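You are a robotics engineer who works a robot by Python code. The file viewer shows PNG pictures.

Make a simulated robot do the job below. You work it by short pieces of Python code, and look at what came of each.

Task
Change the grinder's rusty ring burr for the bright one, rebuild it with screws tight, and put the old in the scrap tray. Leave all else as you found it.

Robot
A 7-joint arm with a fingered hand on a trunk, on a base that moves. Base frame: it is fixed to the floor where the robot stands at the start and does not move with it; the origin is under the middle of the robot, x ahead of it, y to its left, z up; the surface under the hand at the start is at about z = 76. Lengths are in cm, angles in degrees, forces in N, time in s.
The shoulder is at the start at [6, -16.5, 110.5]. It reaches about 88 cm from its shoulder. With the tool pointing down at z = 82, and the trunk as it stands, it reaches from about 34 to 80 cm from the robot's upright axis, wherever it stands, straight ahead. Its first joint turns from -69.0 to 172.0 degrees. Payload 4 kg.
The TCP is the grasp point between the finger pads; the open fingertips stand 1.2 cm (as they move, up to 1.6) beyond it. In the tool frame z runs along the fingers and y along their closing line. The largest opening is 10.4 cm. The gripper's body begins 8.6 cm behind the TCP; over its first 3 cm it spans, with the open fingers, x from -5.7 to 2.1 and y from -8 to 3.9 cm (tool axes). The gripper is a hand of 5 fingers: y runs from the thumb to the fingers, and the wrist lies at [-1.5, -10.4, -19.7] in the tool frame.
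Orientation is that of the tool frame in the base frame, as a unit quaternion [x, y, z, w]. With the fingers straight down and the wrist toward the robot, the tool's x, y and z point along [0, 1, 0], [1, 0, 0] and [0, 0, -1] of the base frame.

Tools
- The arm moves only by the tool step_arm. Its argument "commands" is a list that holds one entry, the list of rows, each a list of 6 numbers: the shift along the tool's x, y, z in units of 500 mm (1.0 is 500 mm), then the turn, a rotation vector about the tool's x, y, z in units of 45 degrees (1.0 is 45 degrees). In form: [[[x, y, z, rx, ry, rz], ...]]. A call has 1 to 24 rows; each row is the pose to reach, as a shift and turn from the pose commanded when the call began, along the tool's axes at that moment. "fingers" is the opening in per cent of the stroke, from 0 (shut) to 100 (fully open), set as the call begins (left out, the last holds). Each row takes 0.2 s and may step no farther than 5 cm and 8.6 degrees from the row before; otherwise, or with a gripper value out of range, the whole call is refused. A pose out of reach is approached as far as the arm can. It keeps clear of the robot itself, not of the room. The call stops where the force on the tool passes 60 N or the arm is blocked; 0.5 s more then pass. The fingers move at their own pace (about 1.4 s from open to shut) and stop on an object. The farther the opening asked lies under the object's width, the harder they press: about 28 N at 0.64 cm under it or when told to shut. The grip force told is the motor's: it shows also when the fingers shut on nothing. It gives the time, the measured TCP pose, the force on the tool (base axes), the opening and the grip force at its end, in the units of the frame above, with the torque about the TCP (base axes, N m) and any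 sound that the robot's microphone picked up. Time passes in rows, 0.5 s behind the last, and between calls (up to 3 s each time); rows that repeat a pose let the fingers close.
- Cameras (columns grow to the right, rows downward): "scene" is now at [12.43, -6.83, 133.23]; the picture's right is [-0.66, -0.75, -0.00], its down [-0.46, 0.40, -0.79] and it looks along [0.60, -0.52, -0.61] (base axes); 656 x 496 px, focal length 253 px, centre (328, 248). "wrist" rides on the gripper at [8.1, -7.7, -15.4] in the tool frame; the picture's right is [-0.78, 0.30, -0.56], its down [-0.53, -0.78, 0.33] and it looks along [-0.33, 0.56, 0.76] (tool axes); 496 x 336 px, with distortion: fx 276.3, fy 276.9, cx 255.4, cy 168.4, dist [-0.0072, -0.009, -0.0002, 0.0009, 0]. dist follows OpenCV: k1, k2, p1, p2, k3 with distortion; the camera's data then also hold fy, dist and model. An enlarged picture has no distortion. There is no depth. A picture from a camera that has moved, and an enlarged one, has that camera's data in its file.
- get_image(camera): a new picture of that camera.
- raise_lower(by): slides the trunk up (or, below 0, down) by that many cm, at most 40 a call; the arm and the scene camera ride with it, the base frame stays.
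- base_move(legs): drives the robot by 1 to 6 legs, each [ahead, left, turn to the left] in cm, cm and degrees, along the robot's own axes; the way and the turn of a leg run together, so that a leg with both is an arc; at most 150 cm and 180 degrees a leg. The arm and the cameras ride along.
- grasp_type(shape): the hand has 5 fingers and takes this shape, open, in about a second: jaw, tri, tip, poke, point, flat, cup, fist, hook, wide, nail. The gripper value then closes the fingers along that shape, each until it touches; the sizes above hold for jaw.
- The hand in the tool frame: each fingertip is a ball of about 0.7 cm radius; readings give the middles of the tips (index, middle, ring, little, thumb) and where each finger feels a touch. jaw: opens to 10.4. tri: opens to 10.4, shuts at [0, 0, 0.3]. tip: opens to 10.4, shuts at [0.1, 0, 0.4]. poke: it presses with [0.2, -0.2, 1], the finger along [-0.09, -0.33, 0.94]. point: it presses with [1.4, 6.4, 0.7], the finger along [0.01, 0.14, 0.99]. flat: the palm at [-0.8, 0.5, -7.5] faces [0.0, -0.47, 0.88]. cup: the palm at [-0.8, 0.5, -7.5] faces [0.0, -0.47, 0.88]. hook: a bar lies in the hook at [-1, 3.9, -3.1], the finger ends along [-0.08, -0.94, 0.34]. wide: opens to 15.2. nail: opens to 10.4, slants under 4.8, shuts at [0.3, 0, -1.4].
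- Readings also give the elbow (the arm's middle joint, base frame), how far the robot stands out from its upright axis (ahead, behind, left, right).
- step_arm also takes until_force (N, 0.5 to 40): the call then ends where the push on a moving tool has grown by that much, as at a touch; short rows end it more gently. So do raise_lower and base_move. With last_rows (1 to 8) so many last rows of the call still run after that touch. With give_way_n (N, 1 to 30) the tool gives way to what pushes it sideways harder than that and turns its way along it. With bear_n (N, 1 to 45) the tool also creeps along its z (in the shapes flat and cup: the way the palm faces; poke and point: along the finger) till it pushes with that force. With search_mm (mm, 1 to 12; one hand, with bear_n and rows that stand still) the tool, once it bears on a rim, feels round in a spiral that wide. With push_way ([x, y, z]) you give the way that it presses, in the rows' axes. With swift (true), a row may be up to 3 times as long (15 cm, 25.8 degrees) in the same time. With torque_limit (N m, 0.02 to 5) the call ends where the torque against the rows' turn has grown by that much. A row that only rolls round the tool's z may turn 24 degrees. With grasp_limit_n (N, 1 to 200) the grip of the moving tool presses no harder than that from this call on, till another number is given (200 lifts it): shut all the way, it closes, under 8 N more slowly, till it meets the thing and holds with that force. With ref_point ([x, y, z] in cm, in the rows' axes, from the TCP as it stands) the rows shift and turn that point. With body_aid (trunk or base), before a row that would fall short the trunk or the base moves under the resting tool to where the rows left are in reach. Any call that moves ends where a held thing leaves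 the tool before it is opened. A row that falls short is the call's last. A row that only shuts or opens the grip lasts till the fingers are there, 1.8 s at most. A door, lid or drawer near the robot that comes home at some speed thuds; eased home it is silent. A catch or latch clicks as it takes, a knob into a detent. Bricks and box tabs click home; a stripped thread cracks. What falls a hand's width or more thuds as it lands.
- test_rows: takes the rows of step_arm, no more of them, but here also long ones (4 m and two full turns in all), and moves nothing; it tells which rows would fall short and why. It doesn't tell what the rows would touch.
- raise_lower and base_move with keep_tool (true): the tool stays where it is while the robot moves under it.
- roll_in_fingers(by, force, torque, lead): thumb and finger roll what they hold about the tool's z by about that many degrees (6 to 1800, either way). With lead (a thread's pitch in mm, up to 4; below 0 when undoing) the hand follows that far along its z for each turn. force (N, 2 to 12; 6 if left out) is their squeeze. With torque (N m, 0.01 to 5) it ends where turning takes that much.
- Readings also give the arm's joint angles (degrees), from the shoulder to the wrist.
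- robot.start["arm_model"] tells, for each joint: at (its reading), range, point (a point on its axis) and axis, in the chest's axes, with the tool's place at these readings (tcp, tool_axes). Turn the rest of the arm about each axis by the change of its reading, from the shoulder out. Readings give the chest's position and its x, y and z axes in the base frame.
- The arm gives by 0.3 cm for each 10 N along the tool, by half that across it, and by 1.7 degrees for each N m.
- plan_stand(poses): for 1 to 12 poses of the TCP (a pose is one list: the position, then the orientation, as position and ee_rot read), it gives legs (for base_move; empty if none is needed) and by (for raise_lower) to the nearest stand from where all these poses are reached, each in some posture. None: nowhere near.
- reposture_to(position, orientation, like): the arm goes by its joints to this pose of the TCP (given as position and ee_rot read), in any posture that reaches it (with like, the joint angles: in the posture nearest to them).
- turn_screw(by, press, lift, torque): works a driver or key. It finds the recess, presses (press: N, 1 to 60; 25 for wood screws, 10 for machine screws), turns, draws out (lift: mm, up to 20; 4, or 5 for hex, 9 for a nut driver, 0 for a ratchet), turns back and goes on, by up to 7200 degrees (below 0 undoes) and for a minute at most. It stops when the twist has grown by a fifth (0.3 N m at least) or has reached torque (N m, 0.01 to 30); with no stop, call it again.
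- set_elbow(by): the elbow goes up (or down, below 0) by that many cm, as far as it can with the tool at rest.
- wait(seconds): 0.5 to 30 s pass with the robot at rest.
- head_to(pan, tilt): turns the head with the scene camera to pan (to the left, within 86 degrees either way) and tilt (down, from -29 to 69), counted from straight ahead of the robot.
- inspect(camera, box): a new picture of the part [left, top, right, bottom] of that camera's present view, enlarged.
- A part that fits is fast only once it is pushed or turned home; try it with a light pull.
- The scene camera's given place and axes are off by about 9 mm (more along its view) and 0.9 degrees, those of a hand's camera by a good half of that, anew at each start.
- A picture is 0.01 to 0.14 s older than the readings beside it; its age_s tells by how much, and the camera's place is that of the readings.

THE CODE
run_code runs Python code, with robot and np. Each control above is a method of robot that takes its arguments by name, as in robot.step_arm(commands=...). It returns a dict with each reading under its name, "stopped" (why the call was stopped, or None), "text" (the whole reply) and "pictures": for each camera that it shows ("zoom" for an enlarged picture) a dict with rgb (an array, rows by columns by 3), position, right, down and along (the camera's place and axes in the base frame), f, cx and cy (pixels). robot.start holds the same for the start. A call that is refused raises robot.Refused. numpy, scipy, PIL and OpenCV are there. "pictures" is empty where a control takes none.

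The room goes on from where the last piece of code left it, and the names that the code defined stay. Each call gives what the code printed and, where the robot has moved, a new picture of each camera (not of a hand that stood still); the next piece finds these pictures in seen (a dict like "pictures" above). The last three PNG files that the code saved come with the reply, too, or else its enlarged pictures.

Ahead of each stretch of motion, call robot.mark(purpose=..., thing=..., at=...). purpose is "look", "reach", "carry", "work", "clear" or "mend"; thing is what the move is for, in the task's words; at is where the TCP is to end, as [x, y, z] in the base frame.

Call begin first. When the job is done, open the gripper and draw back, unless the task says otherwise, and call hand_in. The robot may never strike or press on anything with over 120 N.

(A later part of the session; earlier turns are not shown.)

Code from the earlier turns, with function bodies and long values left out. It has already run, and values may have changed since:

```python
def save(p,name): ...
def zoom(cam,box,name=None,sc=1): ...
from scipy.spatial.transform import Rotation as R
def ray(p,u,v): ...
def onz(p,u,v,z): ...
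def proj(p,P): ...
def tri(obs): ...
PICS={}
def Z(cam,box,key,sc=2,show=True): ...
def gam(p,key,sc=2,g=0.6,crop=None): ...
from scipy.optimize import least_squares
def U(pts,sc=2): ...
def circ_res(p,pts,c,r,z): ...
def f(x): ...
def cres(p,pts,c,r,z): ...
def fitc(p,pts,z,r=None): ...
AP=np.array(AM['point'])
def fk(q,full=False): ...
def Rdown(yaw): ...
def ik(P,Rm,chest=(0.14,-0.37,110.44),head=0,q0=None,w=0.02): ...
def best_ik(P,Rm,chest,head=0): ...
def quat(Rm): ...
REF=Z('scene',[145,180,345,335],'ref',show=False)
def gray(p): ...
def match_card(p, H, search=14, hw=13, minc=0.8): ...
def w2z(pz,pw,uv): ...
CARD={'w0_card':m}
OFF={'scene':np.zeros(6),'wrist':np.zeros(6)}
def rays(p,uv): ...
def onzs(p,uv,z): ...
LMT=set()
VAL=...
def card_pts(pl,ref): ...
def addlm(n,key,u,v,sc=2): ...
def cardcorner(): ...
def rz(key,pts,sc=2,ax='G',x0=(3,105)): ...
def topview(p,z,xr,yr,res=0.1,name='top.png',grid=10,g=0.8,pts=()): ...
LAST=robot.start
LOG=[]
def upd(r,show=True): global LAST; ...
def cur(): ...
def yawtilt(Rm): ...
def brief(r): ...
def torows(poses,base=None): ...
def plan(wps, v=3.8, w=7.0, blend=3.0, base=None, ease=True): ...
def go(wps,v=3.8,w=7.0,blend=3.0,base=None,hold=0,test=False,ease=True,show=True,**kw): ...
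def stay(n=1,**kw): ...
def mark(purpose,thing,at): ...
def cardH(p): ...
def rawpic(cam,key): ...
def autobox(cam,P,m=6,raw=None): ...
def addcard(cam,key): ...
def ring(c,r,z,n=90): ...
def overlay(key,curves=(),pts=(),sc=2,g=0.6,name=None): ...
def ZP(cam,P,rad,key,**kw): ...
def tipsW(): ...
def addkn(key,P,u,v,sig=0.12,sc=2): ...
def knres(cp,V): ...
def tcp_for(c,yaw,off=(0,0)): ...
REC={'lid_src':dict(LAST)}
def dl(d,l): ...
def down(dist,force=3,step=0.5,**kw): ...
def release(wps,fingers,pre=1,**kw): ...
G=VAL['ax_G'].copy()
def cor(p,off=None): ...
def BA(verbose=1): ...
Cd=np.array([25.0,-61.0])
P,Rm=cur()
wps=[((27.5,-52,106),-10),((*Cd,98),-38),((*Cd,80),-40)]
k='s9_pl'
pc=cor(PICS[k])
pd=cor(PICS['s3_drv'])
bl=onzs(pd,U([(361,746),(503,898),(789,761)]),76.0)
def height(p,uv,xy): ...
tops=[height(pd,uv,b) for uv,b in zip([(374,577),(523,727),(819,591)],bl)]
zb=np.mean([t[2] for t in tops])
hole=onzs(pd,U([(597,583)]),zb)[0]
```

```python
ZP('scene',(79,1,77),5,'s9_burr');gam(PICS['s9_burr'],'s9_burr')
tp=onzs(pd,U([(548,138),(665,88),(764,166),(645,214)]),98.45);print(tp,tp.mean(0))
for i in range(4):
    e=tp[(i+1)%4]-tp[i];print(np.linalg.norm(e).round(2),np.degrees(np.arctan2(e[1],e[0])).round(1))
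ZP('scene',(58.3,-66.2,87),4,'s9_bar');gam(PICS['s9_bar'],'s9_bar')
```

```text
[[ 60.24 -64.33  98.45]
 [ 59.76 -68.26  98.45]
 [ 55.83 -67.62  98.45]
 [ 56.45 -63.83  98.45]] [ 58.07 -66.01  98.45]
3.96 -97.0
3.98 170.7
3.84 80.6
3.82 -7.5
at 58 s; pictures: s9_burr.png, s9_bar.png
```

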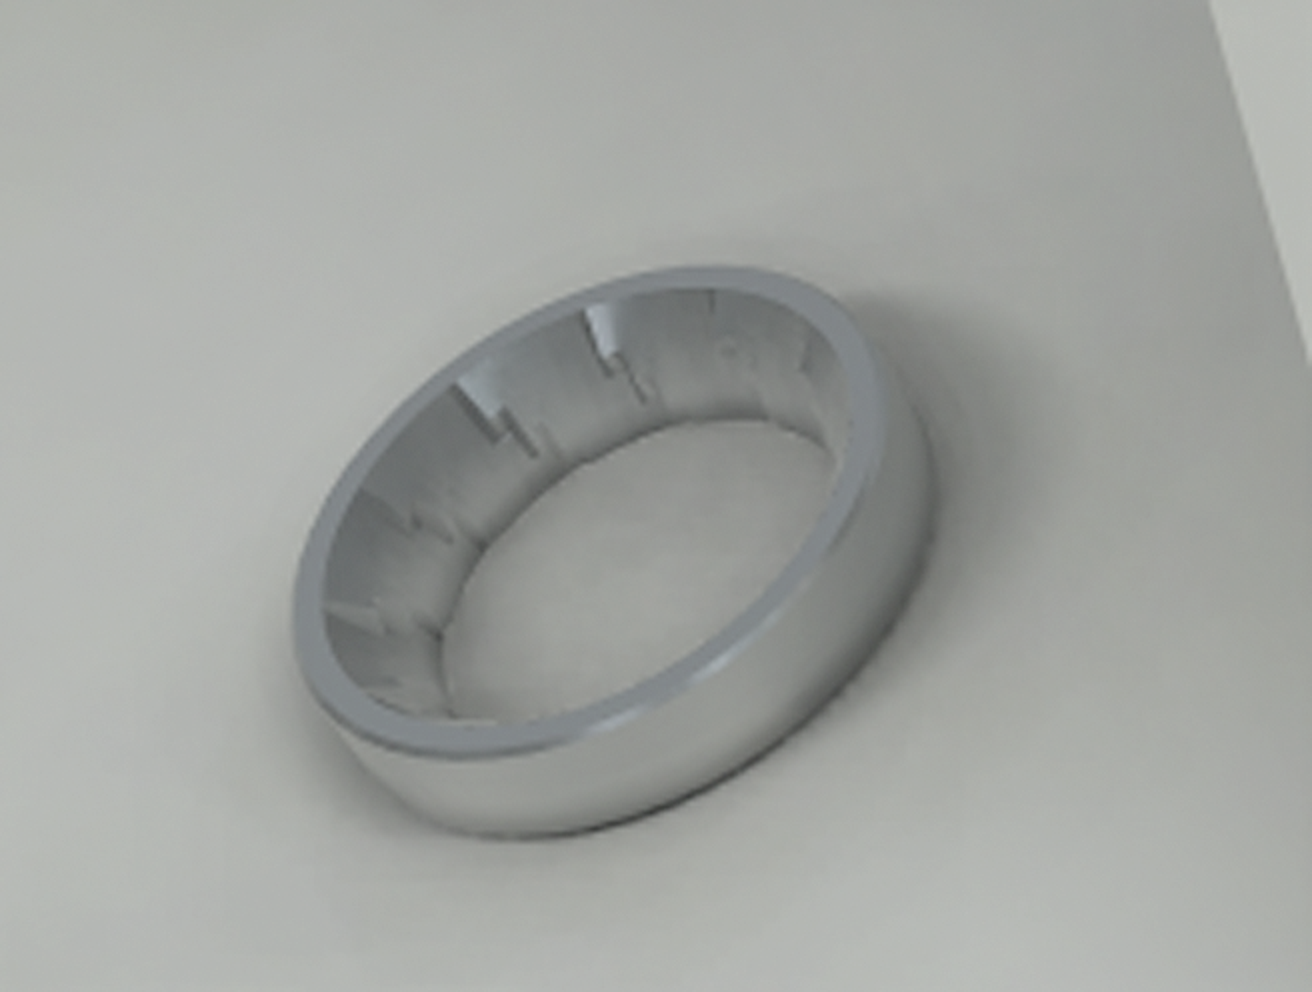

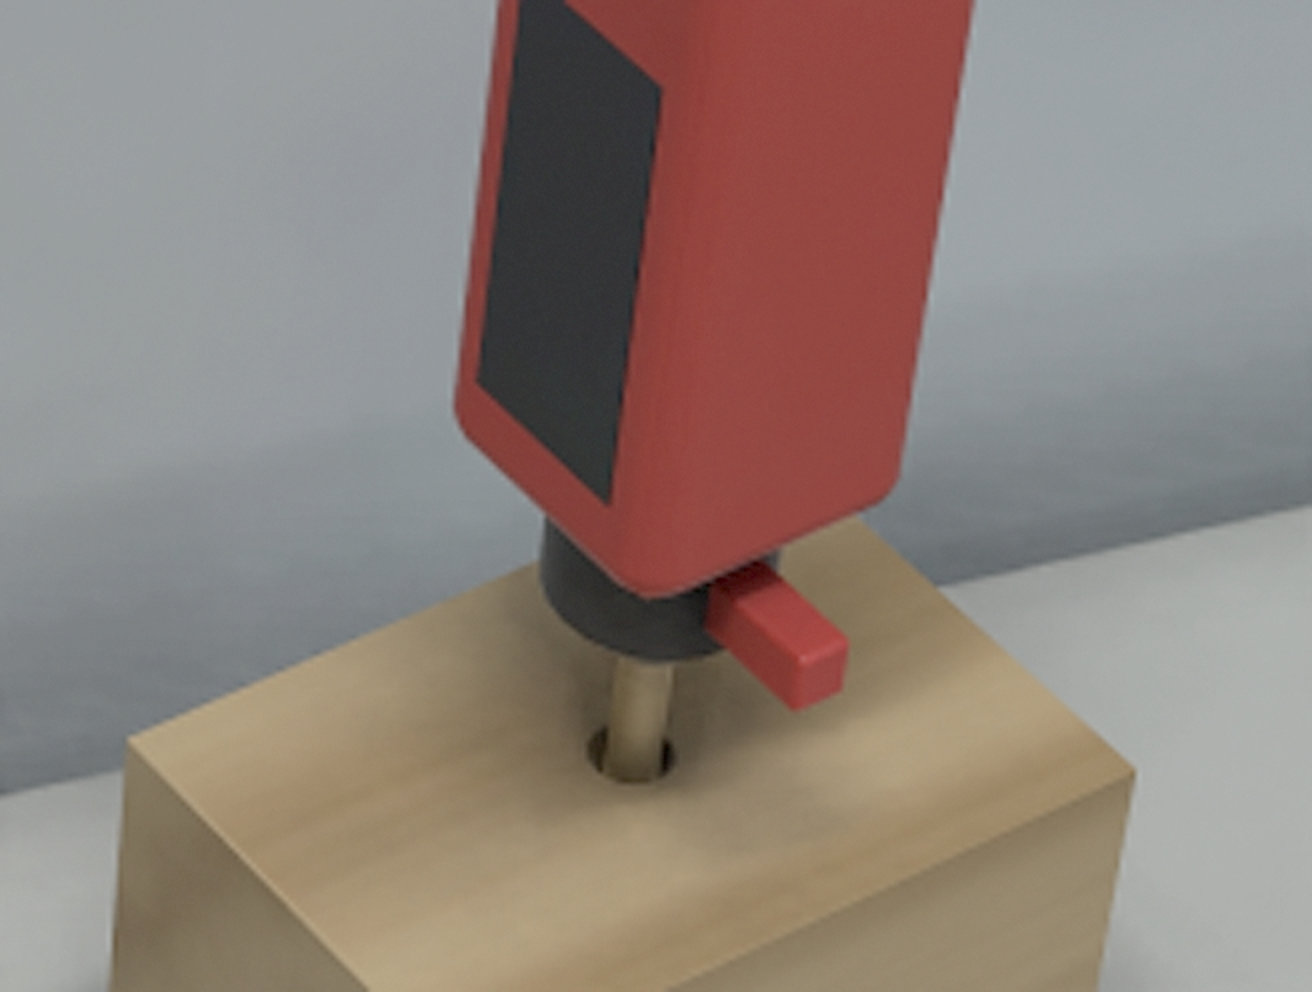

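```python
pb=cor(PICS['s9_burr'])
bot=U([(430,820),(520,840),(650,812),(780,738),(880,640),(935,520)])
top=U([(293,620),(330,500),(450,365),(600,283),(720,265),(830,300),(886,420),(850,530),(740,655),(600,733),(460,760),(330,715)])
topi=U([(322,610),(360,490),(455,383),(590,305),(715,288),(810,325),(850,420),(820,520),(720,635),(600,700),(470,727),(360,695)])
boti=U([(440,650),(480,545),(570,468),(690,421),(790,428),(832,460)])
def fb(x):
    c=x[:2];r=x[2];h=x[3]
    return np.r_[np.linalg.norm(onzs(pb,bot,76.0)[:,:2]-c,axis=1)-r,np.linalg.norm(onzs(pb,top,76+h)[:,:2]-c,axis=1)-r,np.linalg.norm(onzs(pb,topi,76+h)[:,:2]-c,axis=1)-x[4],np.linalg.norm(onzs(pb,boti,76.0)[:,:2]-c,axis=1)-x[5]]
s=least_squares(fb,[79,1,2.8,1.6,2.5,2.1]);print(s.x,s.fun.std())
NB=s.x[:2].copy()
D=np.array([58.2,-66.15]);DYAW=-8.5
print('bar end',[height(cor(PICS['s9_bar']),(820,675),D+r_*np.array([-np.cos(np.radians(DYAW)),-np.sin(np.radians(DYAW))])) for r_ in (3.0,3.5,4.0)])
poses=[[*D,94]+quat(Rdown(DYAW)),[*D,103]+quat(Rdown(DYAW)),[*G,118]+quat(Rdown(20)),[57,3.2,96]+quat(Rdown(20)),[*G,100.5]+quat(Rdown(20))]
print(robot.plan_stand(poses=poses)['text'])
for dx,dy in [(-3.1,-7.4),(-3.8,-9.2),(-4.6,-11.1),(3,-5)]:
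  for up in (10,20):
    ch=(0.05+dx,-0.5+dy,110.5+up)
    print(dx,dy,up,[(round(b[3]),round(b[2],1)) for b in [best_ik(p[:3],R.from_quat(p[3:]).as_matrix(),ch) for p in poses]])
```

```text
[78.95  1.72  2.76  1.5   2.45  1.92] 0.029273083926656396
bar end [array([ 55.27, -65.68,  86.75]), array([ 55.07, -65.39,  87.07]), array([ 54.86, -65.11,  87.39])]
legs: [[15.0, -7.5, 0.0]]
by: -30.0
-3.1 -7.4 10 [(46, np.float64(0.0)), (48, np.float64(0.0)), (13, np.float64(0.0)), (39, np.float64(0.0)), (3, np.float64(0.0))]
-3.1 -7.4 20 [(36, np.float64(0.0)), (46, np.float64(0.0)), (5, np.float64(0.0)), (37, np.float64(0.0)), (7, np.float64(0.0))]
-3.8 -9.2 10 [(50, np.float64(0.0)), (51, np.float64(0.0)), (12, np.float64(0.0)), (36, np.float64(0.0)), (2, np.float64(0.0))]
-3.8 -9.2 20 [(40, np.float64(0.0)), (49, np.float64(0.0)), (4, np.float64(0.0)), (34, np.float64(0.0)), (6, np.float64(0.0))]
-4.6 -11.1 10 [(52, np.float64(0.0)), (51, np.float64(0.0)), (11, np.float64(0.0)), (32, np.float64(0.0)), (1, np.float64(0.0))]
-4.6 -11.1 20 [(43, np.float64(0.0)), (52, np.float64(0.0)), (3, np.float64(0.0)), (30, np.float64(0.0)), (5, np.float64(0.0))]
3 -5 10 [(57, np.float64(0.0)), (51, np.float64(0.0)), (10, np.float64(0.0)), (40, np.float64(0.0)), (0, np.float64(0.2))]
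3 -5 20 [(49, np.float64(0.0)), (57, np.float64(0.0)), (2, np.float64(0.0)), (44, np.float64(0.0)), (4, np.float64(0.0))]
at 58 s; pictures: scene, wrist
```

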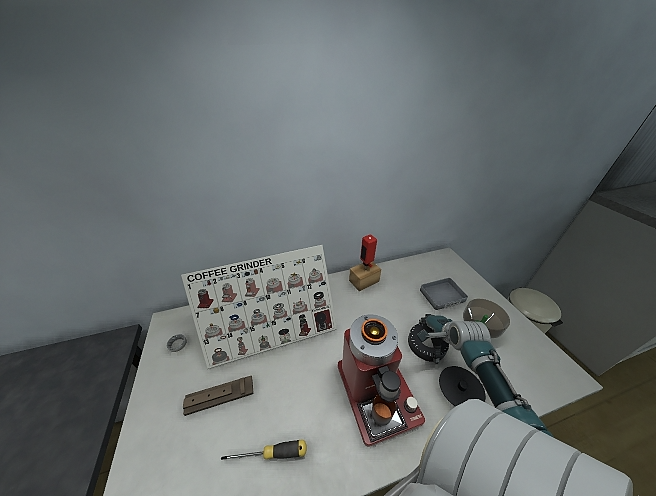

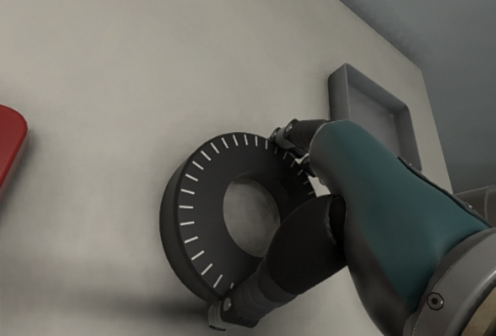

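```python
def swivel(S,W,E):
    a=(W-S)/np.linalg.norm(W-S);dn=np.array([0,0,-1.])-a*(-a[2]);dn/=np.linalg.norm(dn);rt=np.cross(dn,a)
    e=E-S;e=e-a*(e@a);return np.degrees(np.arctan2(e@rt,e@dn)),np.linalg.norm(e)
prev=None
for r in LOG:
    if prev is not None and np.linalg.norm(np.array(r['position'])-prev)<3: continue
    prev=np.array(r['position'])
    S=np.array(r['chest position'])+AP[1];Rm=R.from_quat(r['ee_rot']).as_matrix();W=np.array(r['position'])+Rm@[-1.5,-10.4,-19.7]
    p,rr=fk(np.array(r['joint angles']));err=np.array(r['chest position'])+np.array(r['chest axes']).T@p-r['position']
    print(np.array(r['position']).round(0),yawtilt(Rm)[0].round(),np.round(swivel(S,W,np.array(r['elbow'])),0),r['joint angles'],err)
```

```text
[ 42. -31. 120.] 0.0 [100.  25.] [11.8, 122.7, 20.1, 108.6, 115.9, -73.4, 27.6] [-0.02  0.5   0.04]
[ 31. -37. 118.] 20.0 [36. 26.] [53.4, 84.8, 11.0, 111.0, 107.6, -114.0, 11.8] [-0.08  0.36  0.22]
[ 31. -37. 114.] 20.0 [34. 27.] [17.8, 78.0, 45.5, 117.8, 104.6, -114.6, 11.1] [-0.06  0.49  0.09]
[ 11. -56.  81.] -40.0 [40. 24.] [-29.6, 3.7, 70.8, 101.0, 47.0, -60.4, -30.6] [0.21 0.12 0.33]
[ 31. -37. 117.] 20.0 [55. 29.] [-38.6, 59.0, 72.0, 133.0, 92.1, -90.2, -3.0] [-0.07  0.28  0.24]
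[ 31. -37. 112.] 20.0 [59. 29.] [-41.8, 53.2, 66.1, 134.7, 86.8, -83.9, -7.5] [-0.19  0.31  0.21]
[ 31. -37. 115.] 20.0 [56. 29.] [-39.8, 56.4, 70.7, 134.3, 90.6, -88.7, -4.2] [-0.23  0.33  0.2 ]
[ 17. -76.  90.] -50.0 [49. 18.] [-32.0, 40.8, 65.3, 71.1, 52.7, -56.9, -12.0] [-0.15  0.26  0.28]
[ 16. -76.  87.] -50.0 [49. 17.] [-29.6, 40.2, 62.8, 66.8, 52.8, -53.4, -14.7] [0.02 0.21 0.29]
[ 16. -76.  92.] -50.0 [49. 18.] [-33.1, 41.5, 67.0, 73.1, 52.7, -59.3, -10.7] [-0.03  0.28  0.38]
[ 31. -37. 106.] 20.0 [59. 29.] [-40.8, 45.7, 55.1, 134.0, 77.1, -78.6, -13.4] [-0.03  0.21  0.13]
[ 31. -37. 100.] 20.0 [61. 29.] [-41.8, 41.5, 48.3, 130.7, 72.3, -72.9, -19.7] [-0.12  0.27  0.18]
[ 31. -37. 105.] 20.0 [59. 29.] [-40.8, 45.1, 55.4, 132.9, 78.1, -78.7, -15.4] [0.06 0.23 0.1 ]
[ 25. -61.  80.] -40.0 [52. 21.] [-29.3, 27.3, 45.4, 88.0, 39.5, -48.0, -0.9] [-0.02  0.23  0.33]
at 58 s; pictures: none, as the robot has not moved
```

```python
LU,LF=34.05,32.07
def elbow_at(S,W,sw):
    d=np.linalg.norm(W-S)
    if d>LU+LF-0.01: return None
    a=(W-S)/d;x=(LU**2-LF**2+d*d)/(2*d);rr=np.sqrt(max(LU**2-x*x,0))
    dn=np.array([0,0,-1.])+a*a[2];dn/=np.linalg.norm(dn);rt=np.cross(dn,a)
    return S+a*x+rr*(np.cos(np.radians(sw))*dn+np.sin(np.radians(sw))*rt)
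def d_cyl(Q,c,r,top):
    h=np.maximum(np.linalg.norm(Q[:,:2]-c,axis=1)-r,0);v=np.maximum(Q[:,2]-top,0);return np.hypot(h,v).min()
def armclear(S,P,yaw,obst=None,sws=(30,45,60)):
    obst=obst or [(G,7.0,101.5)]
    W=np.array(P)+Rdown(yaw)@[-1.5,-10.4,-19.7];c=99
    for sw in sws:
        E=elbow_at(S,W,sw)
        if E is None: return -9,np.linalg.norm(W-S)
        t=np.linspace(0,1,12)[:,None]
        for o in obst: c=min(c,d_cyl(S+t*(E-S),*o)-6.5,d_cyl(E+t*(W-E),*o)-5.0)
    return round(c,1),round(np.linalg.norm(W-S),1)
for sh in [8,12,16,20]:
  for up in [20,26,31]:
    b=np.array([0.05,-0.5])+dl(0,-sh);S=np.r_[b+AP[1][:2],110.5+up]
    o=[armclear(S,P,y) for P,y in [((*D,94),DYAW),((27.2,-39.9,117.5),40),((53.9,-4.2,96),30),((57,3.2,96),30),((*G,100.5),30),((39,-66,78),-30),((33,-84,80),-60)]]
    print(sh,up,' '.join('%5.1f/%4.1f'%x for x in o))
```

```text
8 20   8.3/63.7  17.7/30.1  -2.2/47.2   1.4/52.5  11.0/29.6   8.3/56.8  11.9/64.7
8 26  13.9/65.6  19.6/29.4   2.1/49.4   5.1/54.5  12.5/32.2   7.6/60.4  -9.0/67.7
8 31  -9.0/67.5  22.0/29.7   6.2/51.7   9.0/56.6  13.5/35.0   7.4/63.8  -9.0/70.6
12 20   8.6/62.5  18.0/28.3  -2.3/49.7   2.1/55.3  11.3/28.5   9.6/55.1  14.4/62.4
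12 26  12.6/64.4  20.0/27.5   2.3/51.8   6.2/57.2  12.8/31.2   9.0/58.9  15.1/65.5
12 31  -9.0/66.3  22.6/27.8   6.6/54.0  10.4/59.2  13.7/34.0   8.6/62.3  -9.0/68.5
16 20   9.8/61.5  18.2/27.0  -1.5/52.4   3.6/58.3  11.5/27.8  10.8/53.7  17.1/60.2
16 26  12.8/63.4  20.4/26.1   3.2/54.4   8.1/60.1  13.0/30.6  10.3/57.6  16.8/63.5
16 31  16.8/65.3  23.2/26.5   7.6/56.5  12.8/62.0  13.7/33.5   9.9/61.0  -9.0/66.5
20 20  11.4/60.7  18.3/26.2  -0.1/55.3   6.1/61.4  11.7/27.8  11.7/52.6  19.7/58.3
20 26  13.8/62.6  20.7/25.3   4.7/57.2  11.3/63.2  13.1/30.5  11.4/56.5  19.3/61.7
20 31  16.9/64.6  23.8/25.7   9.2/59.2  17.2/65.0  13.8/33.4  11.0/60.0  19.5/64.8
at 58 s; pictures: none, as the robot has not moved
```

```python
P,Rm=cur()
mark('clear','adjusting collar',(37,-57,104))
release([(P+[0,0,6],Rm),((30,-60,97),-32),((38,-57,104),-20)],92,pre=2,blend=4)
ZP('scene',(*Cd,78),8,'s10_col');gam(PICS['s10_col'],'s10_col')
addcard('scene','s10_card')
mark('reach','electric driver',(*D,94))
sh=dl(0,-12)
r=upd(robot.base_move(legs=[[float(sh[0]),float(sh[1]),0]]))
print(r['robot x, y, heading'],r['chest axes'])
addcard('scene','s11_card')
```

```text
t 62.3 P [37.96, -56.88, 103.88] yaw/tilt (np.float64(-19.95), array([ 0.16, -0.03])) F [0.1, 0.7, -0.1] T [0.01, 0.04, 0.01] w 14.08 ff 0.1 stop None
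   tips [[0.6, 7.6, -0.88], [-1.11, 7.66, -0.85], [-2.73, 7.83, -1.1], [-4.39, 7.26, -3.3], [0.0, -7.83, -0.95]] q [-25.7, 53.2, 48.7, 103.8, 57.0, -75.0, 4.3] elb [-1.13, -44.68, 112.37] chest [0.21, -0.49, 130.6]
    {"joints allow a turn about the tool's z of": [110.0, -120.0]}
s10_card 150
t 64.2 P [33.26, -68.03, 103.9] yaw/tilt (np.float64(-19.79), array([0.25, 0.04])) F [-0.4, -0.3, 0.0] T [0.03, -0.01, 0.02] w 14.08 ff 0.2 stop None
   tips [[0.6, 7.6, -0.88], [-1.11, 7.66, -0.85], [-2.73, 7.83, -1.1], [-4.39, 7.26, -3.3], [0.0, -7.83, -0.95]] q [-25.7, 53.2, 48.8, 103.9, 57.0, -75.0, 4.3] elb [-5.34, -55.39, 112.79] chest [-4.51, -11.74, 130.66]
[-4.56, -10.8, -0.1] [[1.0, 0.0017, -0.0005], [-0.0017, 1.0, 0.0047], [0.0005, -0.0047, 1.0]]
s11_card 150
at 64 s; pictures: scene, wrist, s10_col.png
```

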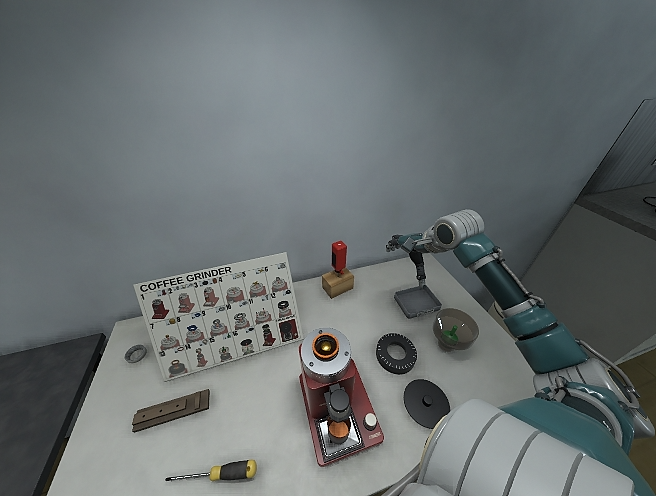

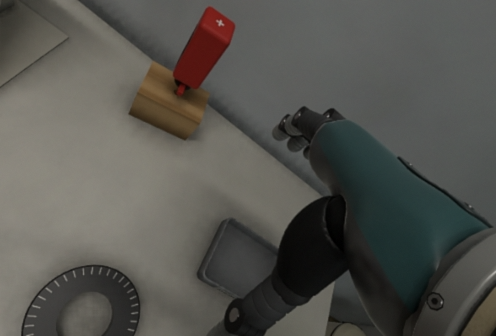

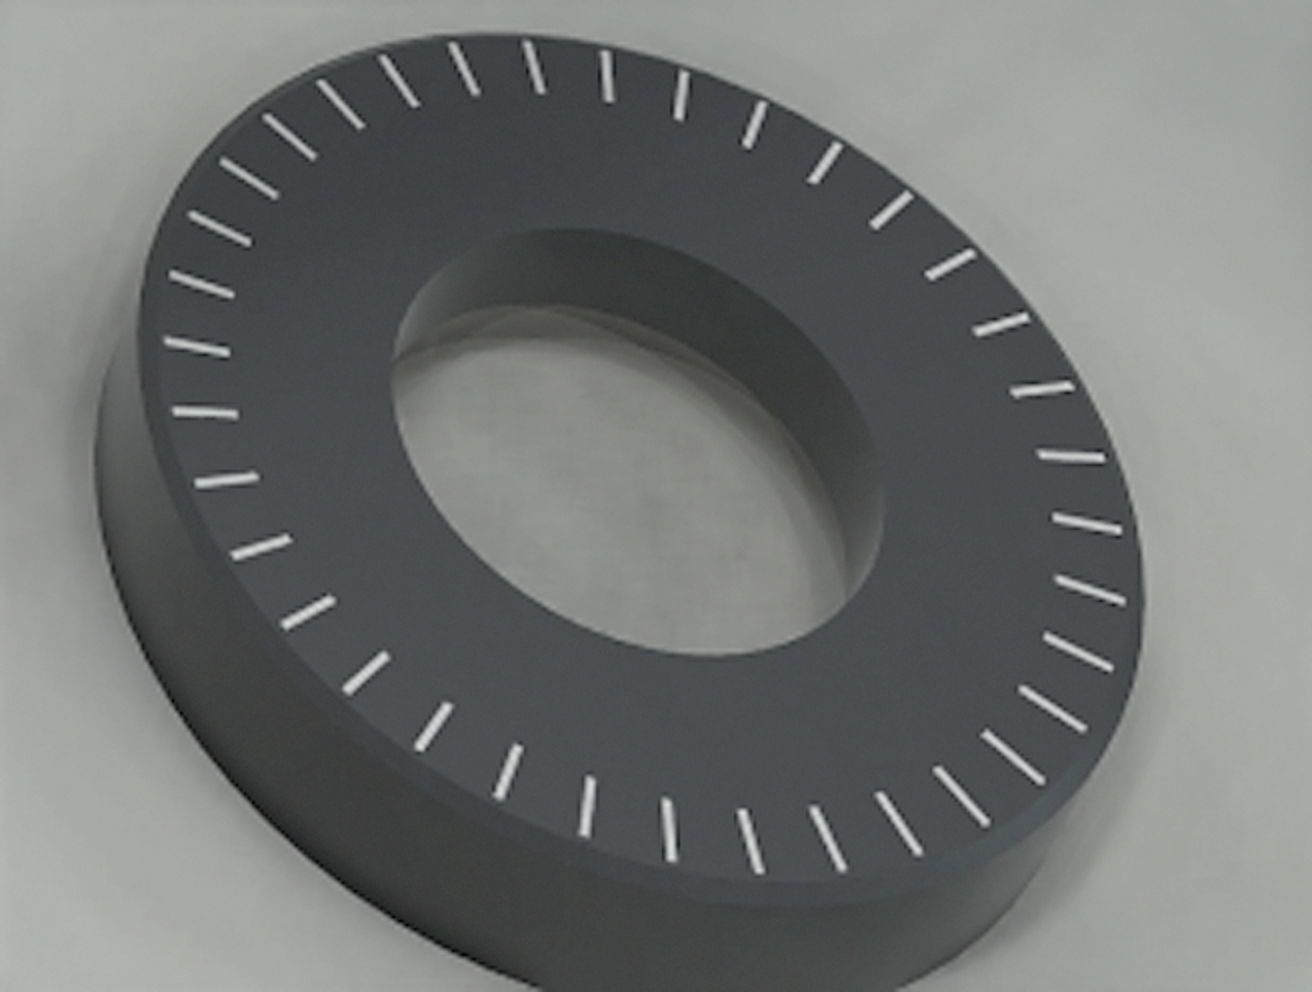

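```python
def carderr(k):
    m=CARD[k];p=cor(PICS[k]);P=card_pts(VAL['card'],cor(REF))[m[:,0].astype(int)]
    e=(proj(p,P)-m[:,1:])/p['f']*np.linalg.norm(P-p['position'],axis=1)[:,None];return e.mean(0),e.std(0)
for k in CARD: print(k,carderr(k))
SCR=np.array([[35.14,-38.93,100.05],[27.17,-39.83,100.05],[30.36,-32.49,100.05]])
ZP('scene',(*G,100),7,'s11_pl');overlay('s11_pl',[ring(G,5.6,99.72)],SCR)
ZP('wrist',(*D,89),9,'w11_drv');overlay('w11_drv',pts=[(*D,98.5),(58.3,-66.19,82.92)]+tops)
ZP('scene',(*D,89),11,'s11_drv');overlay('s11_drv',pts=[(*D,98.5),(58.3,-66.19,82.92)]+tops)
```

```text
w0_card (array([0.01, 0.03]), array([0.02, 0.02]))
w1_card (array([-0.01, -0.04]), array([0.02, 0.02]))
s1_card (array([-0.  ,  0.01]), array([0.  , 0.01]))
s2_card (array([ 0.04, -0.03]), array([0.02, 0.01]))
w4_card (array([-0.05, -0.03]), array([0.03, 0.04]))
w8_card (array([0.06, 0.04]), array([0.01, 0.02]))
s10_card (array([ 0.02, -0.03]), array([0.02, 0.01]))
s11_card (array([ 0.05, -0.08]), array([0.02, 0.01]))
at 64 s; pictures: s11_pl.png, w11_drv.png, s11_drv.png
```

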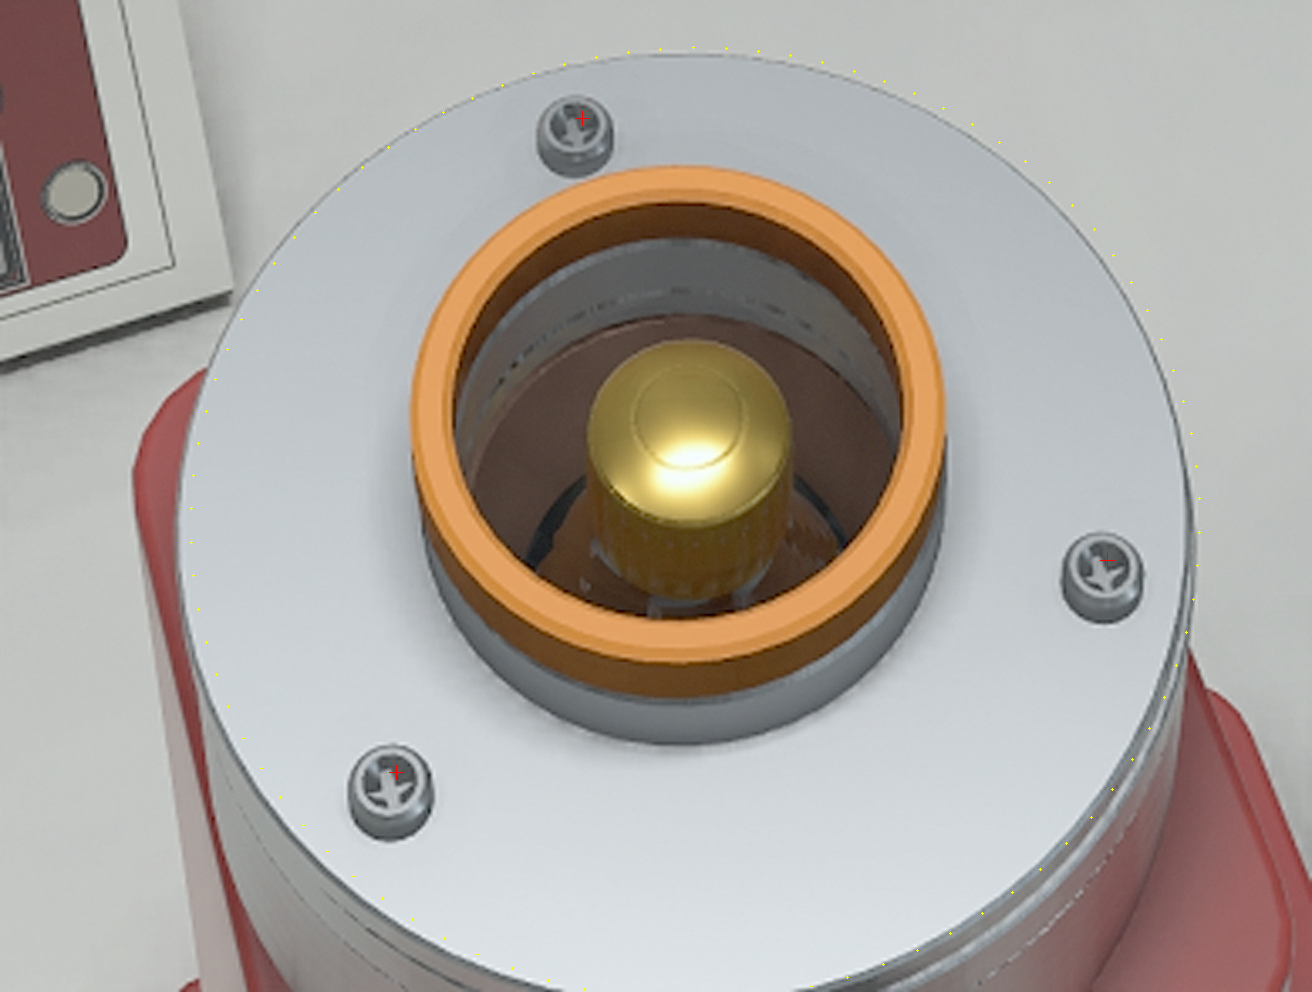

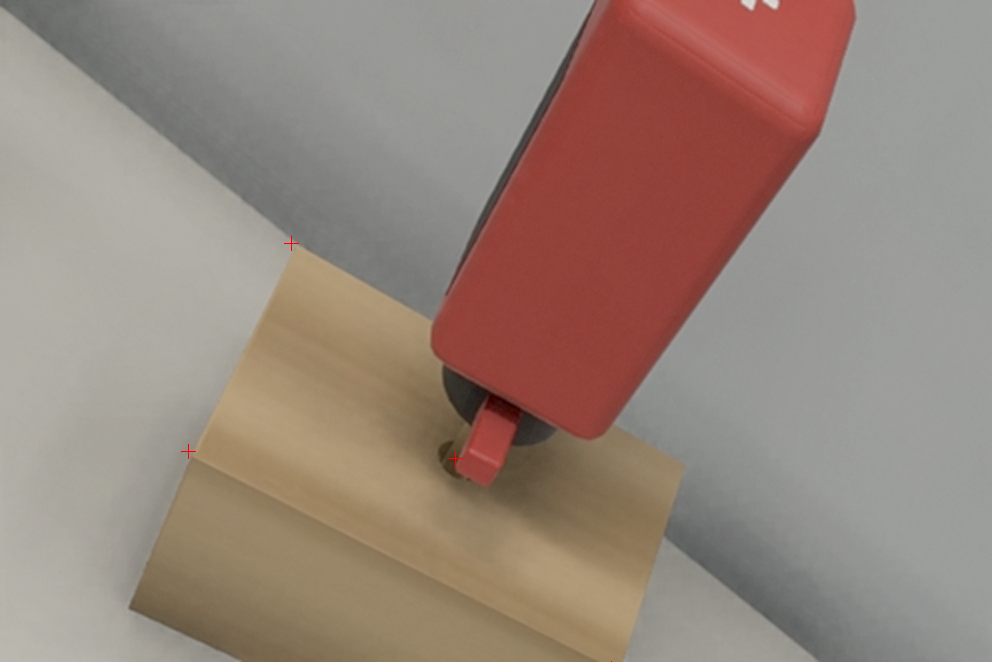

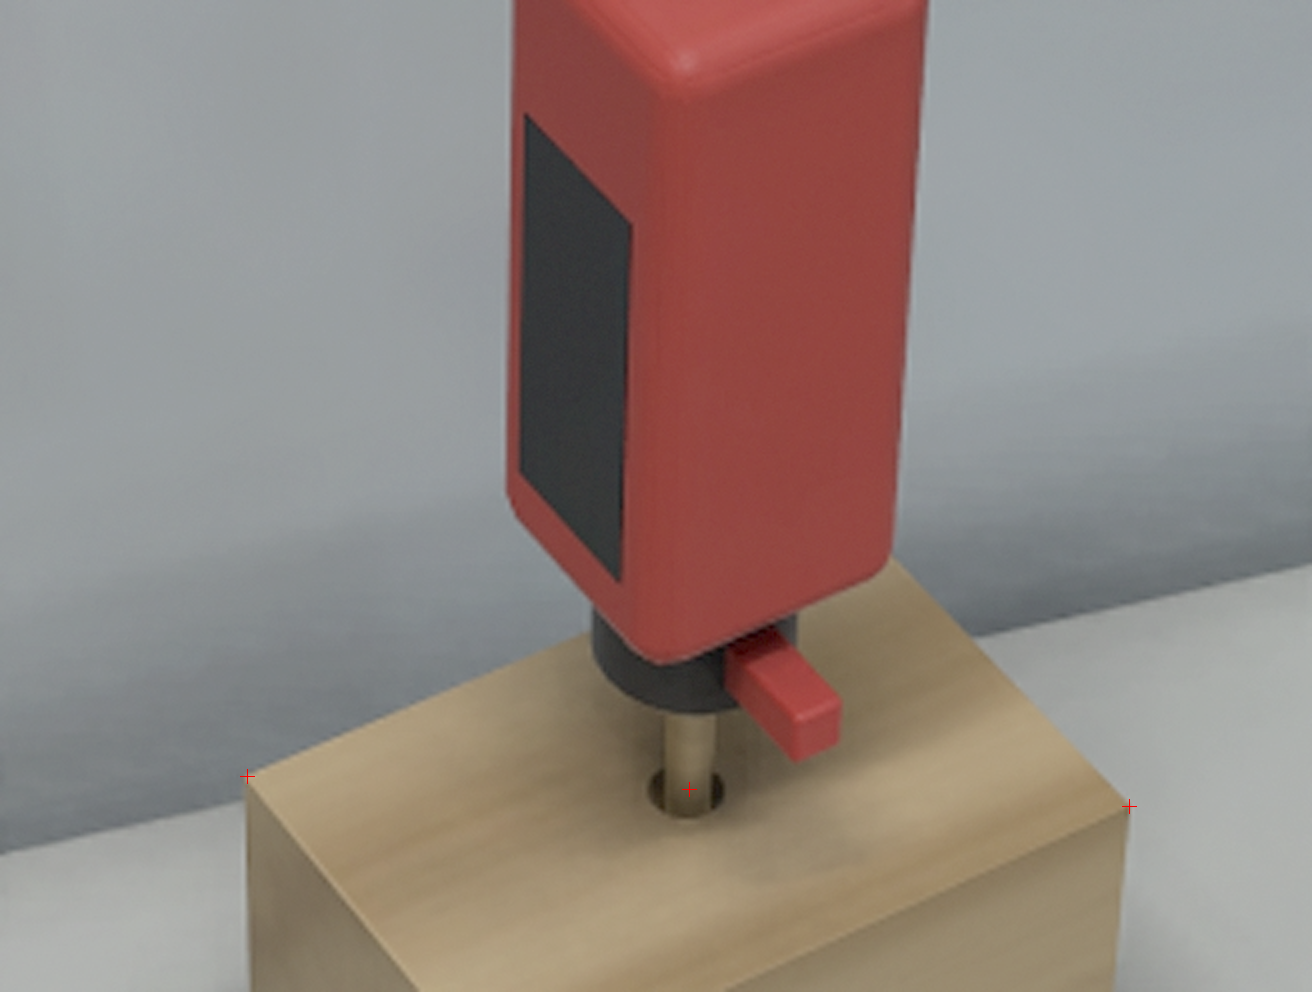

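```python
for n,a,b in [('s1',(447,122),(575,123)),('s2',(1078,567),(1103,565)),('s3',(362,780),(391,779))]:
    addlm(n,'s9_pl',*a);addlm(n,'s11_pl',*b)
addlm('bBL','s3_drv',374,577);addlm('bBL','s11_drv',247,777);addlm('bBL','w11_drv',297,246)
addlm('bFL','s3_drv',523,727);addlm('bFL','w11_drv',194,456)
addlm('bFR','s3_drv',819,591);addlm('bFR','s11_drv',1130,808)
addlm('bhole','s3_drv',597,583);addlm('bhole','s11_drv',687,792);addlm('bhole','w11_drv',459,460)
addlm('bFLb','s3_drv',503,898);addlm('bFLb','w11_drv',130,608);LMT.add('bFLb')
addlm('barend','s9_bar',820,678);addlm('barend','s11_drv',817,732);addlm('barend','w11_drv',478,467)
BA()
mark('reach','electric driver',(*D,94))
upd(robot.grasp_type(shape='jaw'))
Pd=tcp_for((*D,102.5),DYAW,(-0.3,0))
go([((48,-66,105),-12),(Pd,DYAW)],fingers=70,blend=6)
ZP('wrist',(*D,92),9,'w12_drv');gam(PICS['w12_drv'],'w12_drv')
ZP('scene',(*D,99),9,'s12_drv');overlay('s12_drv',pts=list(tipsW()))
```

```text
scene [-0.22  0.08  0.13 -1.43 -0.23 -0.32 -0.34] +- [0.07 0.07 0.19 0.06 0.06 0.05 0.27]
wrist [ 0.28  0.08 -0.85  0.13 -0.19  0.1  -0.87] +- [0.05 0.06 0.13 0.07 0.06 0.06 0.25]
card [-0.39 -0.63 16.94]; zt [75.94]; ax_G [ 30.93 -37.09]; c_lidtop [  6.04 112.26]; c_coltop [  6.1  101.51]; c_colbot [ 6.07 98.6 ]; c_knobbot [  1.17 112.25]; c_hoprim [  6.05 111.72]; ax_H [ 16.56 -76.04]; c_hrimT [ 5.94 87.79]; ax_C [ 31.08 -37.11]; c_col2 [  6.17 101.37]; l_h1 [57.08  3.09 78.05]; l_h2 [55.54 -0.58 78.02]; l_h3 [53.98 -4.26 77.99]; l_rackFR [ 48.88 -10.16  75.95]; l_stemT [ 16.64 -75.99  86.49]; l_s1 [ 35.   -38.71 100.43]; l_s2 [ 27.12 -39.66 100.3 ]; l_s3 [ 30.29 -32.34 100.34]; l_bBL [ 62.79 -61.82  82.68]; l_bFL [ 55.86 -60.71  82.7 ]; l_bFR [ 54.   -70.83  82.85]; l_bhole [ 58.45 -66.41  82.71]; l_bFLb [ 55.76 -60.66  75.93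]; l_barend [ 55.47 -65.97  86.43]
cost 80.9 {'ps': 1.0, 'pw': 0.8, 'l_rackFR_w1_rack': 0.8, 'c_lidtop_s0_lid': 1.4, 'c_lidtop_w0_lid': 1.0, 'c_coltop_w4_hop': 1.2, 'c_colbot_w1_lid': 1.6, 'c_hrimT_w7_hop': 0.8, 'c_col2_w8_col': 0.9, 'c_col2_s5_col': 1.4, 'kn0': 0.8, 'kn1': 1.1, 'kn7': 1.0}
t 65.1 P [33.26, -67.99, 103.94] yaw/tilt (np.float64(-19.79), array([0.25, 0.04])) F [0.7, -0.3, 0.6] T [0.04, -0.01, 0.02] w 10.31 ff 0.0 stop None
   tips [[0.54, 5.84, 0.24], [-1.15, 5.95, 0.37], [-2.72, 6.4, -0.26], [-4.33, 6.09, -2.22], [0.14, -5.95, 0.11]] q [-25.7, 53.1, 48.8, 103.9, 57.0, -75.1, 4.3] elb [-5.44, -55.6, 112.6] chest [-4.51, -11.72, 130.66]
t 68.1 P [58.25, -65.75, 102.66] yaw/tilt (np.float64(-8.76), array([-0.09, -0.07])) F [-0.1, -0.4, 0.6] T [0.0, 0.0, 0.03] w 7.13 ff 0.0 stop None
   tips [[0.61, 4.3, 0.43], [-1.11, 4.33, 0.34], [-2.72, 4.42, 0.03], [-4.35, 4.58, -1.31], [-0.02, -4.44, 0.28]] q [45.9, 52.6, -16.3, 56.5, 54.1, -65.7, -9.5] elb [18.01, -54.26, 117.01] chest [-4.29, -11.65, 130.57]
    {"joints allow a turn about the tool's z of": [100.0, -30.0]}
at 68 s; pictures: scene, wrist, w12_drv.png, s12_drv.png
```

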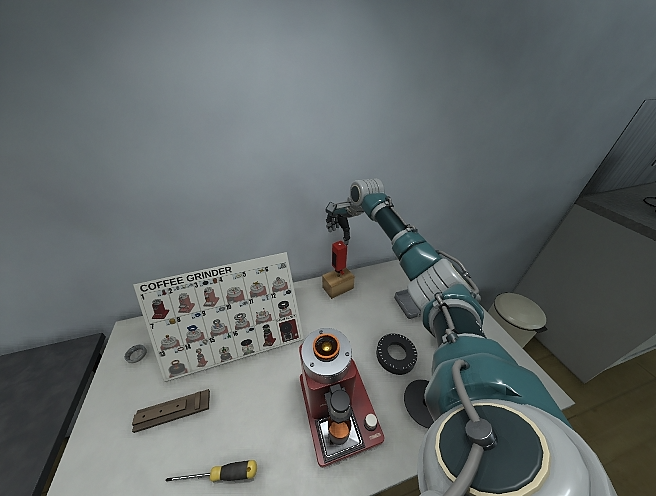

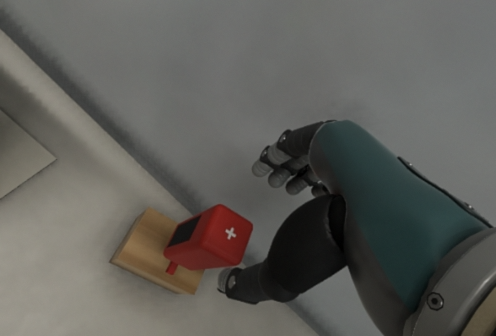

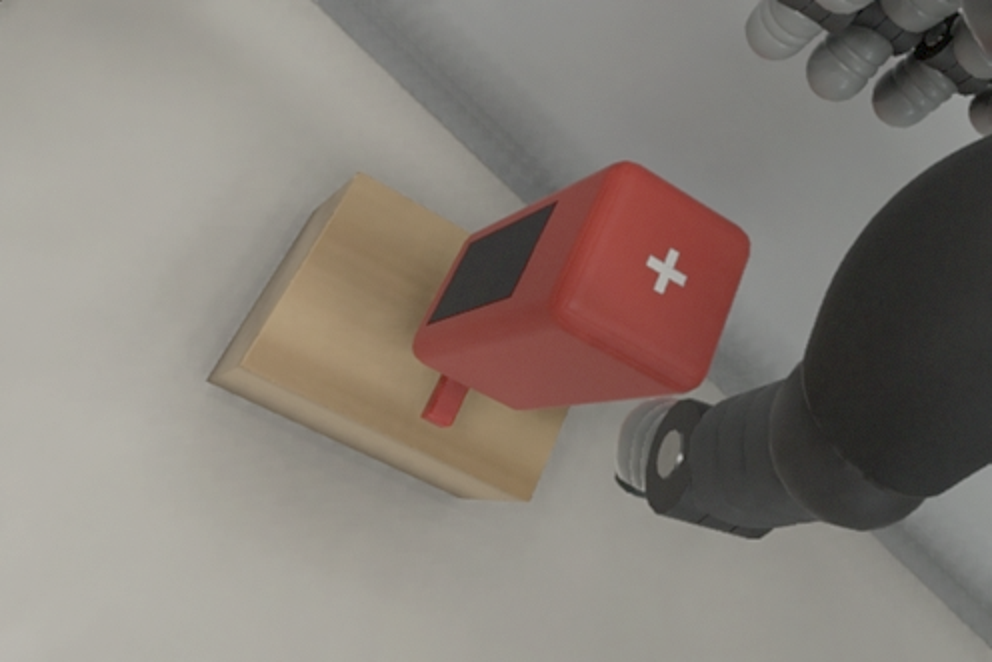

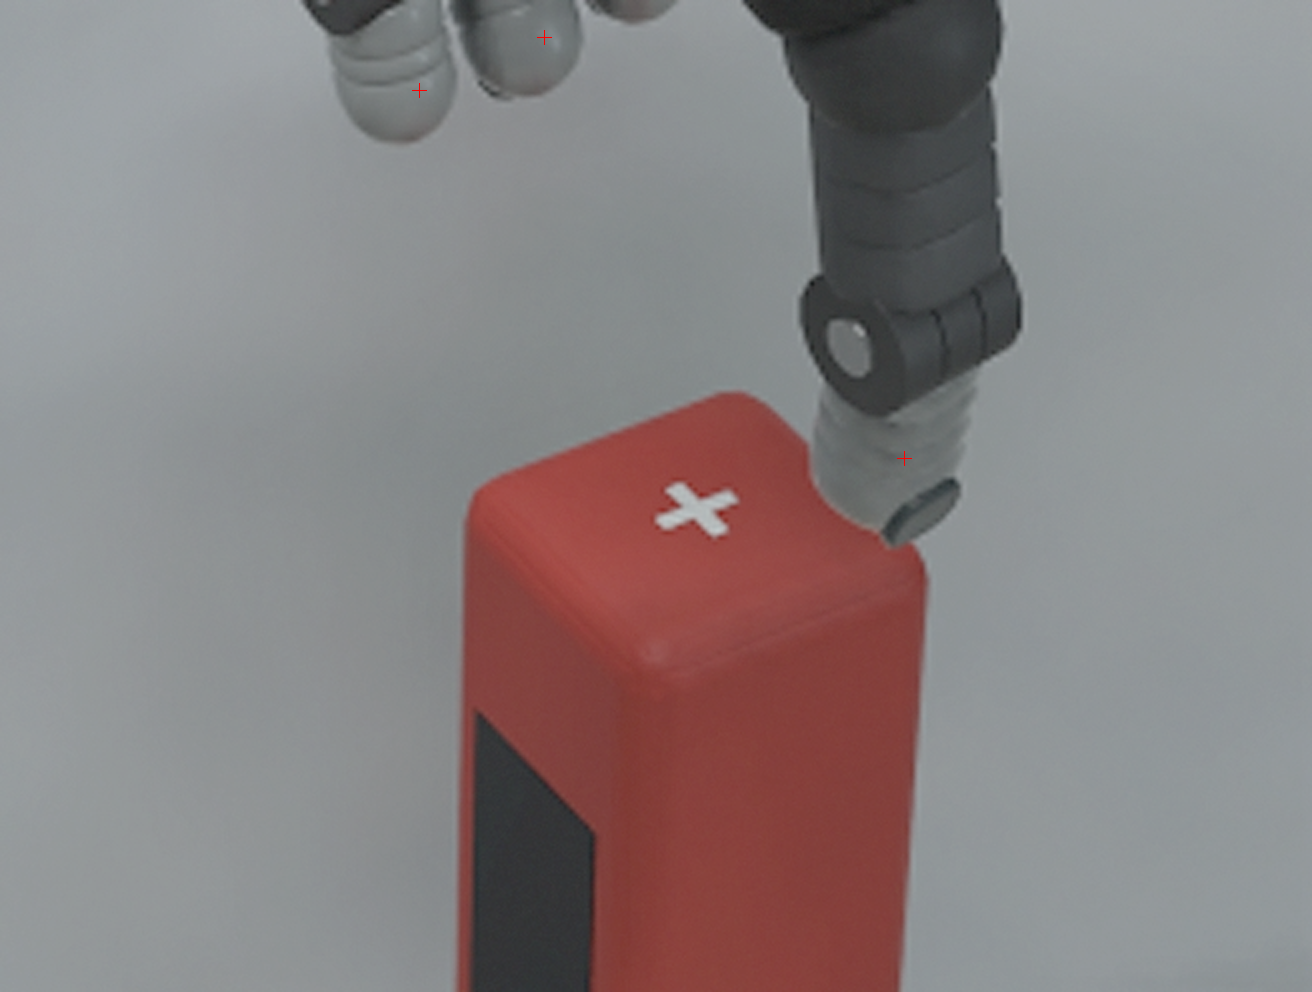

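```python
addlm('dtop','s3_drv',656,141);addlm('dtop','s12_drv',696,509);addlm('dtop','w12_drv',667,271)
addlm('bBL','w12_drv',357,174);addlm('bFL','w12_drv',241,365);addlm('bFR','w12_drv',529,500);addlm('bFLb','w12_drv',208,380)
T=tipsW();addkn('s12_drv',T[0],397,88,0.15);addkn('s12_drv',T[1],527,42,0.15)
for i,uv in [(0,(776,29)),(1,(837,70)),(2,(901,97))]: addkn('w12_drv',T[i],*uv,0.12)
BA(0);print(OFF,VAL['l_dtop'],VAL['l_bhole'],VAL['l_s1'],VAL['l_s2'],VAL['l_s3'])
pw=cor(PICS['w12_drv']);zt_=VAL['l_dtop'][2]
cr=onzs(pw,U([(673,250),(660,292),(648,260),(686,283)]),zt_);print('cross',np.degrees(np.arctan2(*(cr[0]-cr[1])[[1,0]])),np.degrees(np.arctan2(*(cr[2]-cr[3])[[1,0]])))
ed=onzs(pw,U([(645,168),(738,228),(748,262),(705,375)]),zt_-0.2);print('edges',np.degrees(np.arctan2(*(ed[0]-ed[1])[[1,0]])),np.degrees(np.arctan2(*(ed[2]-ed[3])[[1,0]])))
```

```text
{'scene': array([-0.36,  0.09,  0.45, -1.39, -0.07, -0.26, -0.61]), 'wrist': array([ 0.26, -0.01, -0.73, -0.03, -0.09,  0.21, -0.81])} [ 57.88 -66.38  98.73] [ 58.42 -66.56  82.71] [ 35.09 -38.79 100.38] [ 27.21 -39.72 100.26] [ 30.41 -32.43 100.26]
cross -4.929087646389966 79.4050493698704
edges 79.18946777117553 -11.351491305627306
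at 68 s; pictures: none, as the robot has not moved
```

```python
def Rtilt(yaw,zdir):
    Rm=Rdown(yaw);z=np.array(zdir,float);z/=np.linalg.norm(z);ax=np.cross(Rm[:,2],z)
    return R.from_rotvec(ax).as_matrix()@Rm
Dtop=VAL['l_dtop'].copy();Dax=np.array([0.022,-0.008,-1]);Dax/=np.linalg.norm(Dax);DYAW=-10.3
Rg=Rtilt(DYAW,Dax);Pg=Dtop+Dax*5.4-Rg@[-0.2,0,0]
go([(Pg-Dax*6,Rg),(Pg,Rg)],v=2.2,blend=1.5)
ZP('wrist',Pg-[0,0,2],7,'z');gam(PICS['z'],'z')
```

```text
t 69.6 P [58.12, -66.32, 93.35] yaw/tilt (np.float64(-9.9), array([ 1.35, -0.36])) F [0.1, 0.3, -0.3] T [-0.01, 0.02, 0.0] w 7.13 ff 0.0 stop None
   tips [[0.61, 4.3, 0.43], [-1.11, 4.33, 0.34], [-2.72, 4.42, 0.03], [-4.35, 4.58, -1.31], [0.03, -4.55, 0.3]] q [38.9, 48.5, -14.8, 49.7, 54.4, -53.1, -13.5] elb [17.28, -52.66, 113.65] chest [-4.3, -11.65, 130.57]
    {"joints allow a turn about the tool's z of": [90.0, -20.0]}
at 70 s; pictures: scene, wrist, z.png
```

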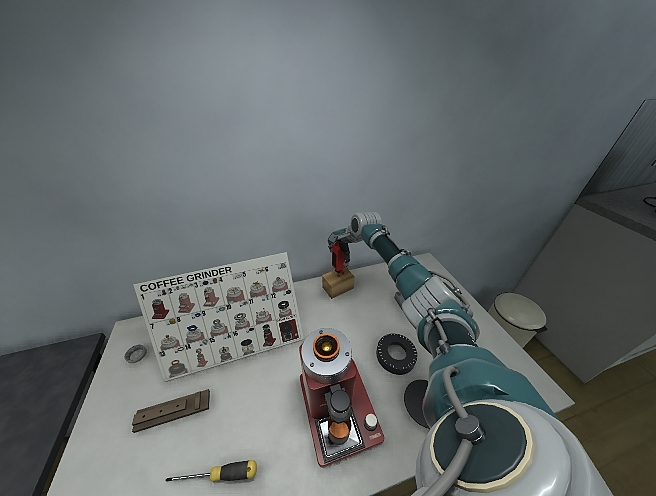

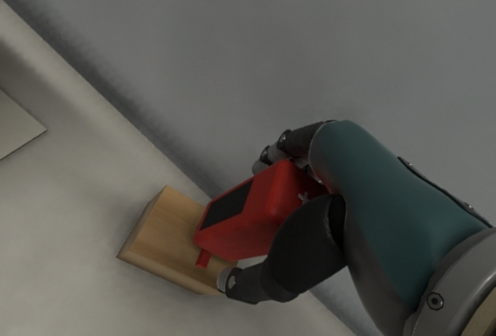

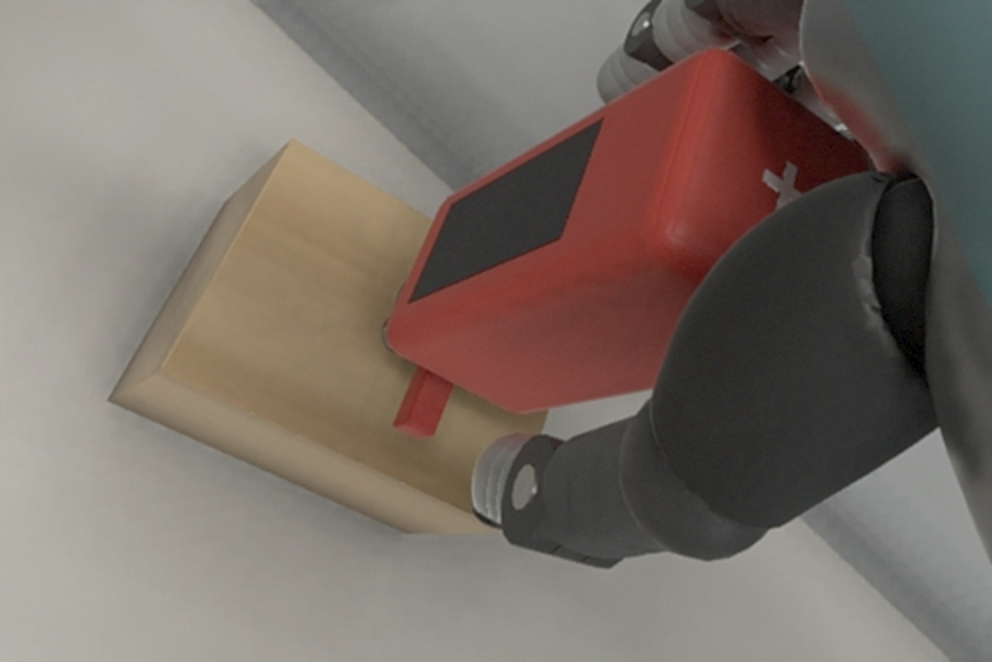

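```python
PICS['w13_pre']=PICS['z']
stay(1,fingers=0,grasp_limit_n=200)
REC['drv_src']=dict(LAST)
ZP('wrist',Pg-[0,0,2],7,'z');gam(PICS['z'],'z')
ZP('scene',Pg-[0,0,2],11,'z2');gam(PICS['z2'],'z2')
```

```text
t 71.6 P [58.14, -66.36, 93.32] yaw/tilt (np.float64(-9.9), array([ 1.35, -0.36])) F [0.3, 0.0, -0.5] T [0.0, -0.01, -0.02] w 3.54 ff 28.4 stop None
   tips [[0.58, 2.52, 0.42], [-1.1, 2.58, 0.43], [-2.72, 2.08, 0.08], [-4.32, 2.21, -1.19], [-0.02, -2.55, 0.14]] q [39.0, 48.5, -14.8, 49.5, 54.4, -53.0, -13.6] elb [17.34, -52.81, 113.75] chest [-4.3, -11.65, 130.57]
    {'mean force': [0.07, 0.05, 0.18], 'touch': [[0.54, 2.09, 0.38], [-1.09, 2.07, 0.35], [-2.2, 1.81, -0.02], None, [0.0, -2.14, 0.21]], "joints allow a turn about the tool's z of": [90.0, -20.0]}
at 72 s; pictures: scene, wrist, z.png, z2.png
```

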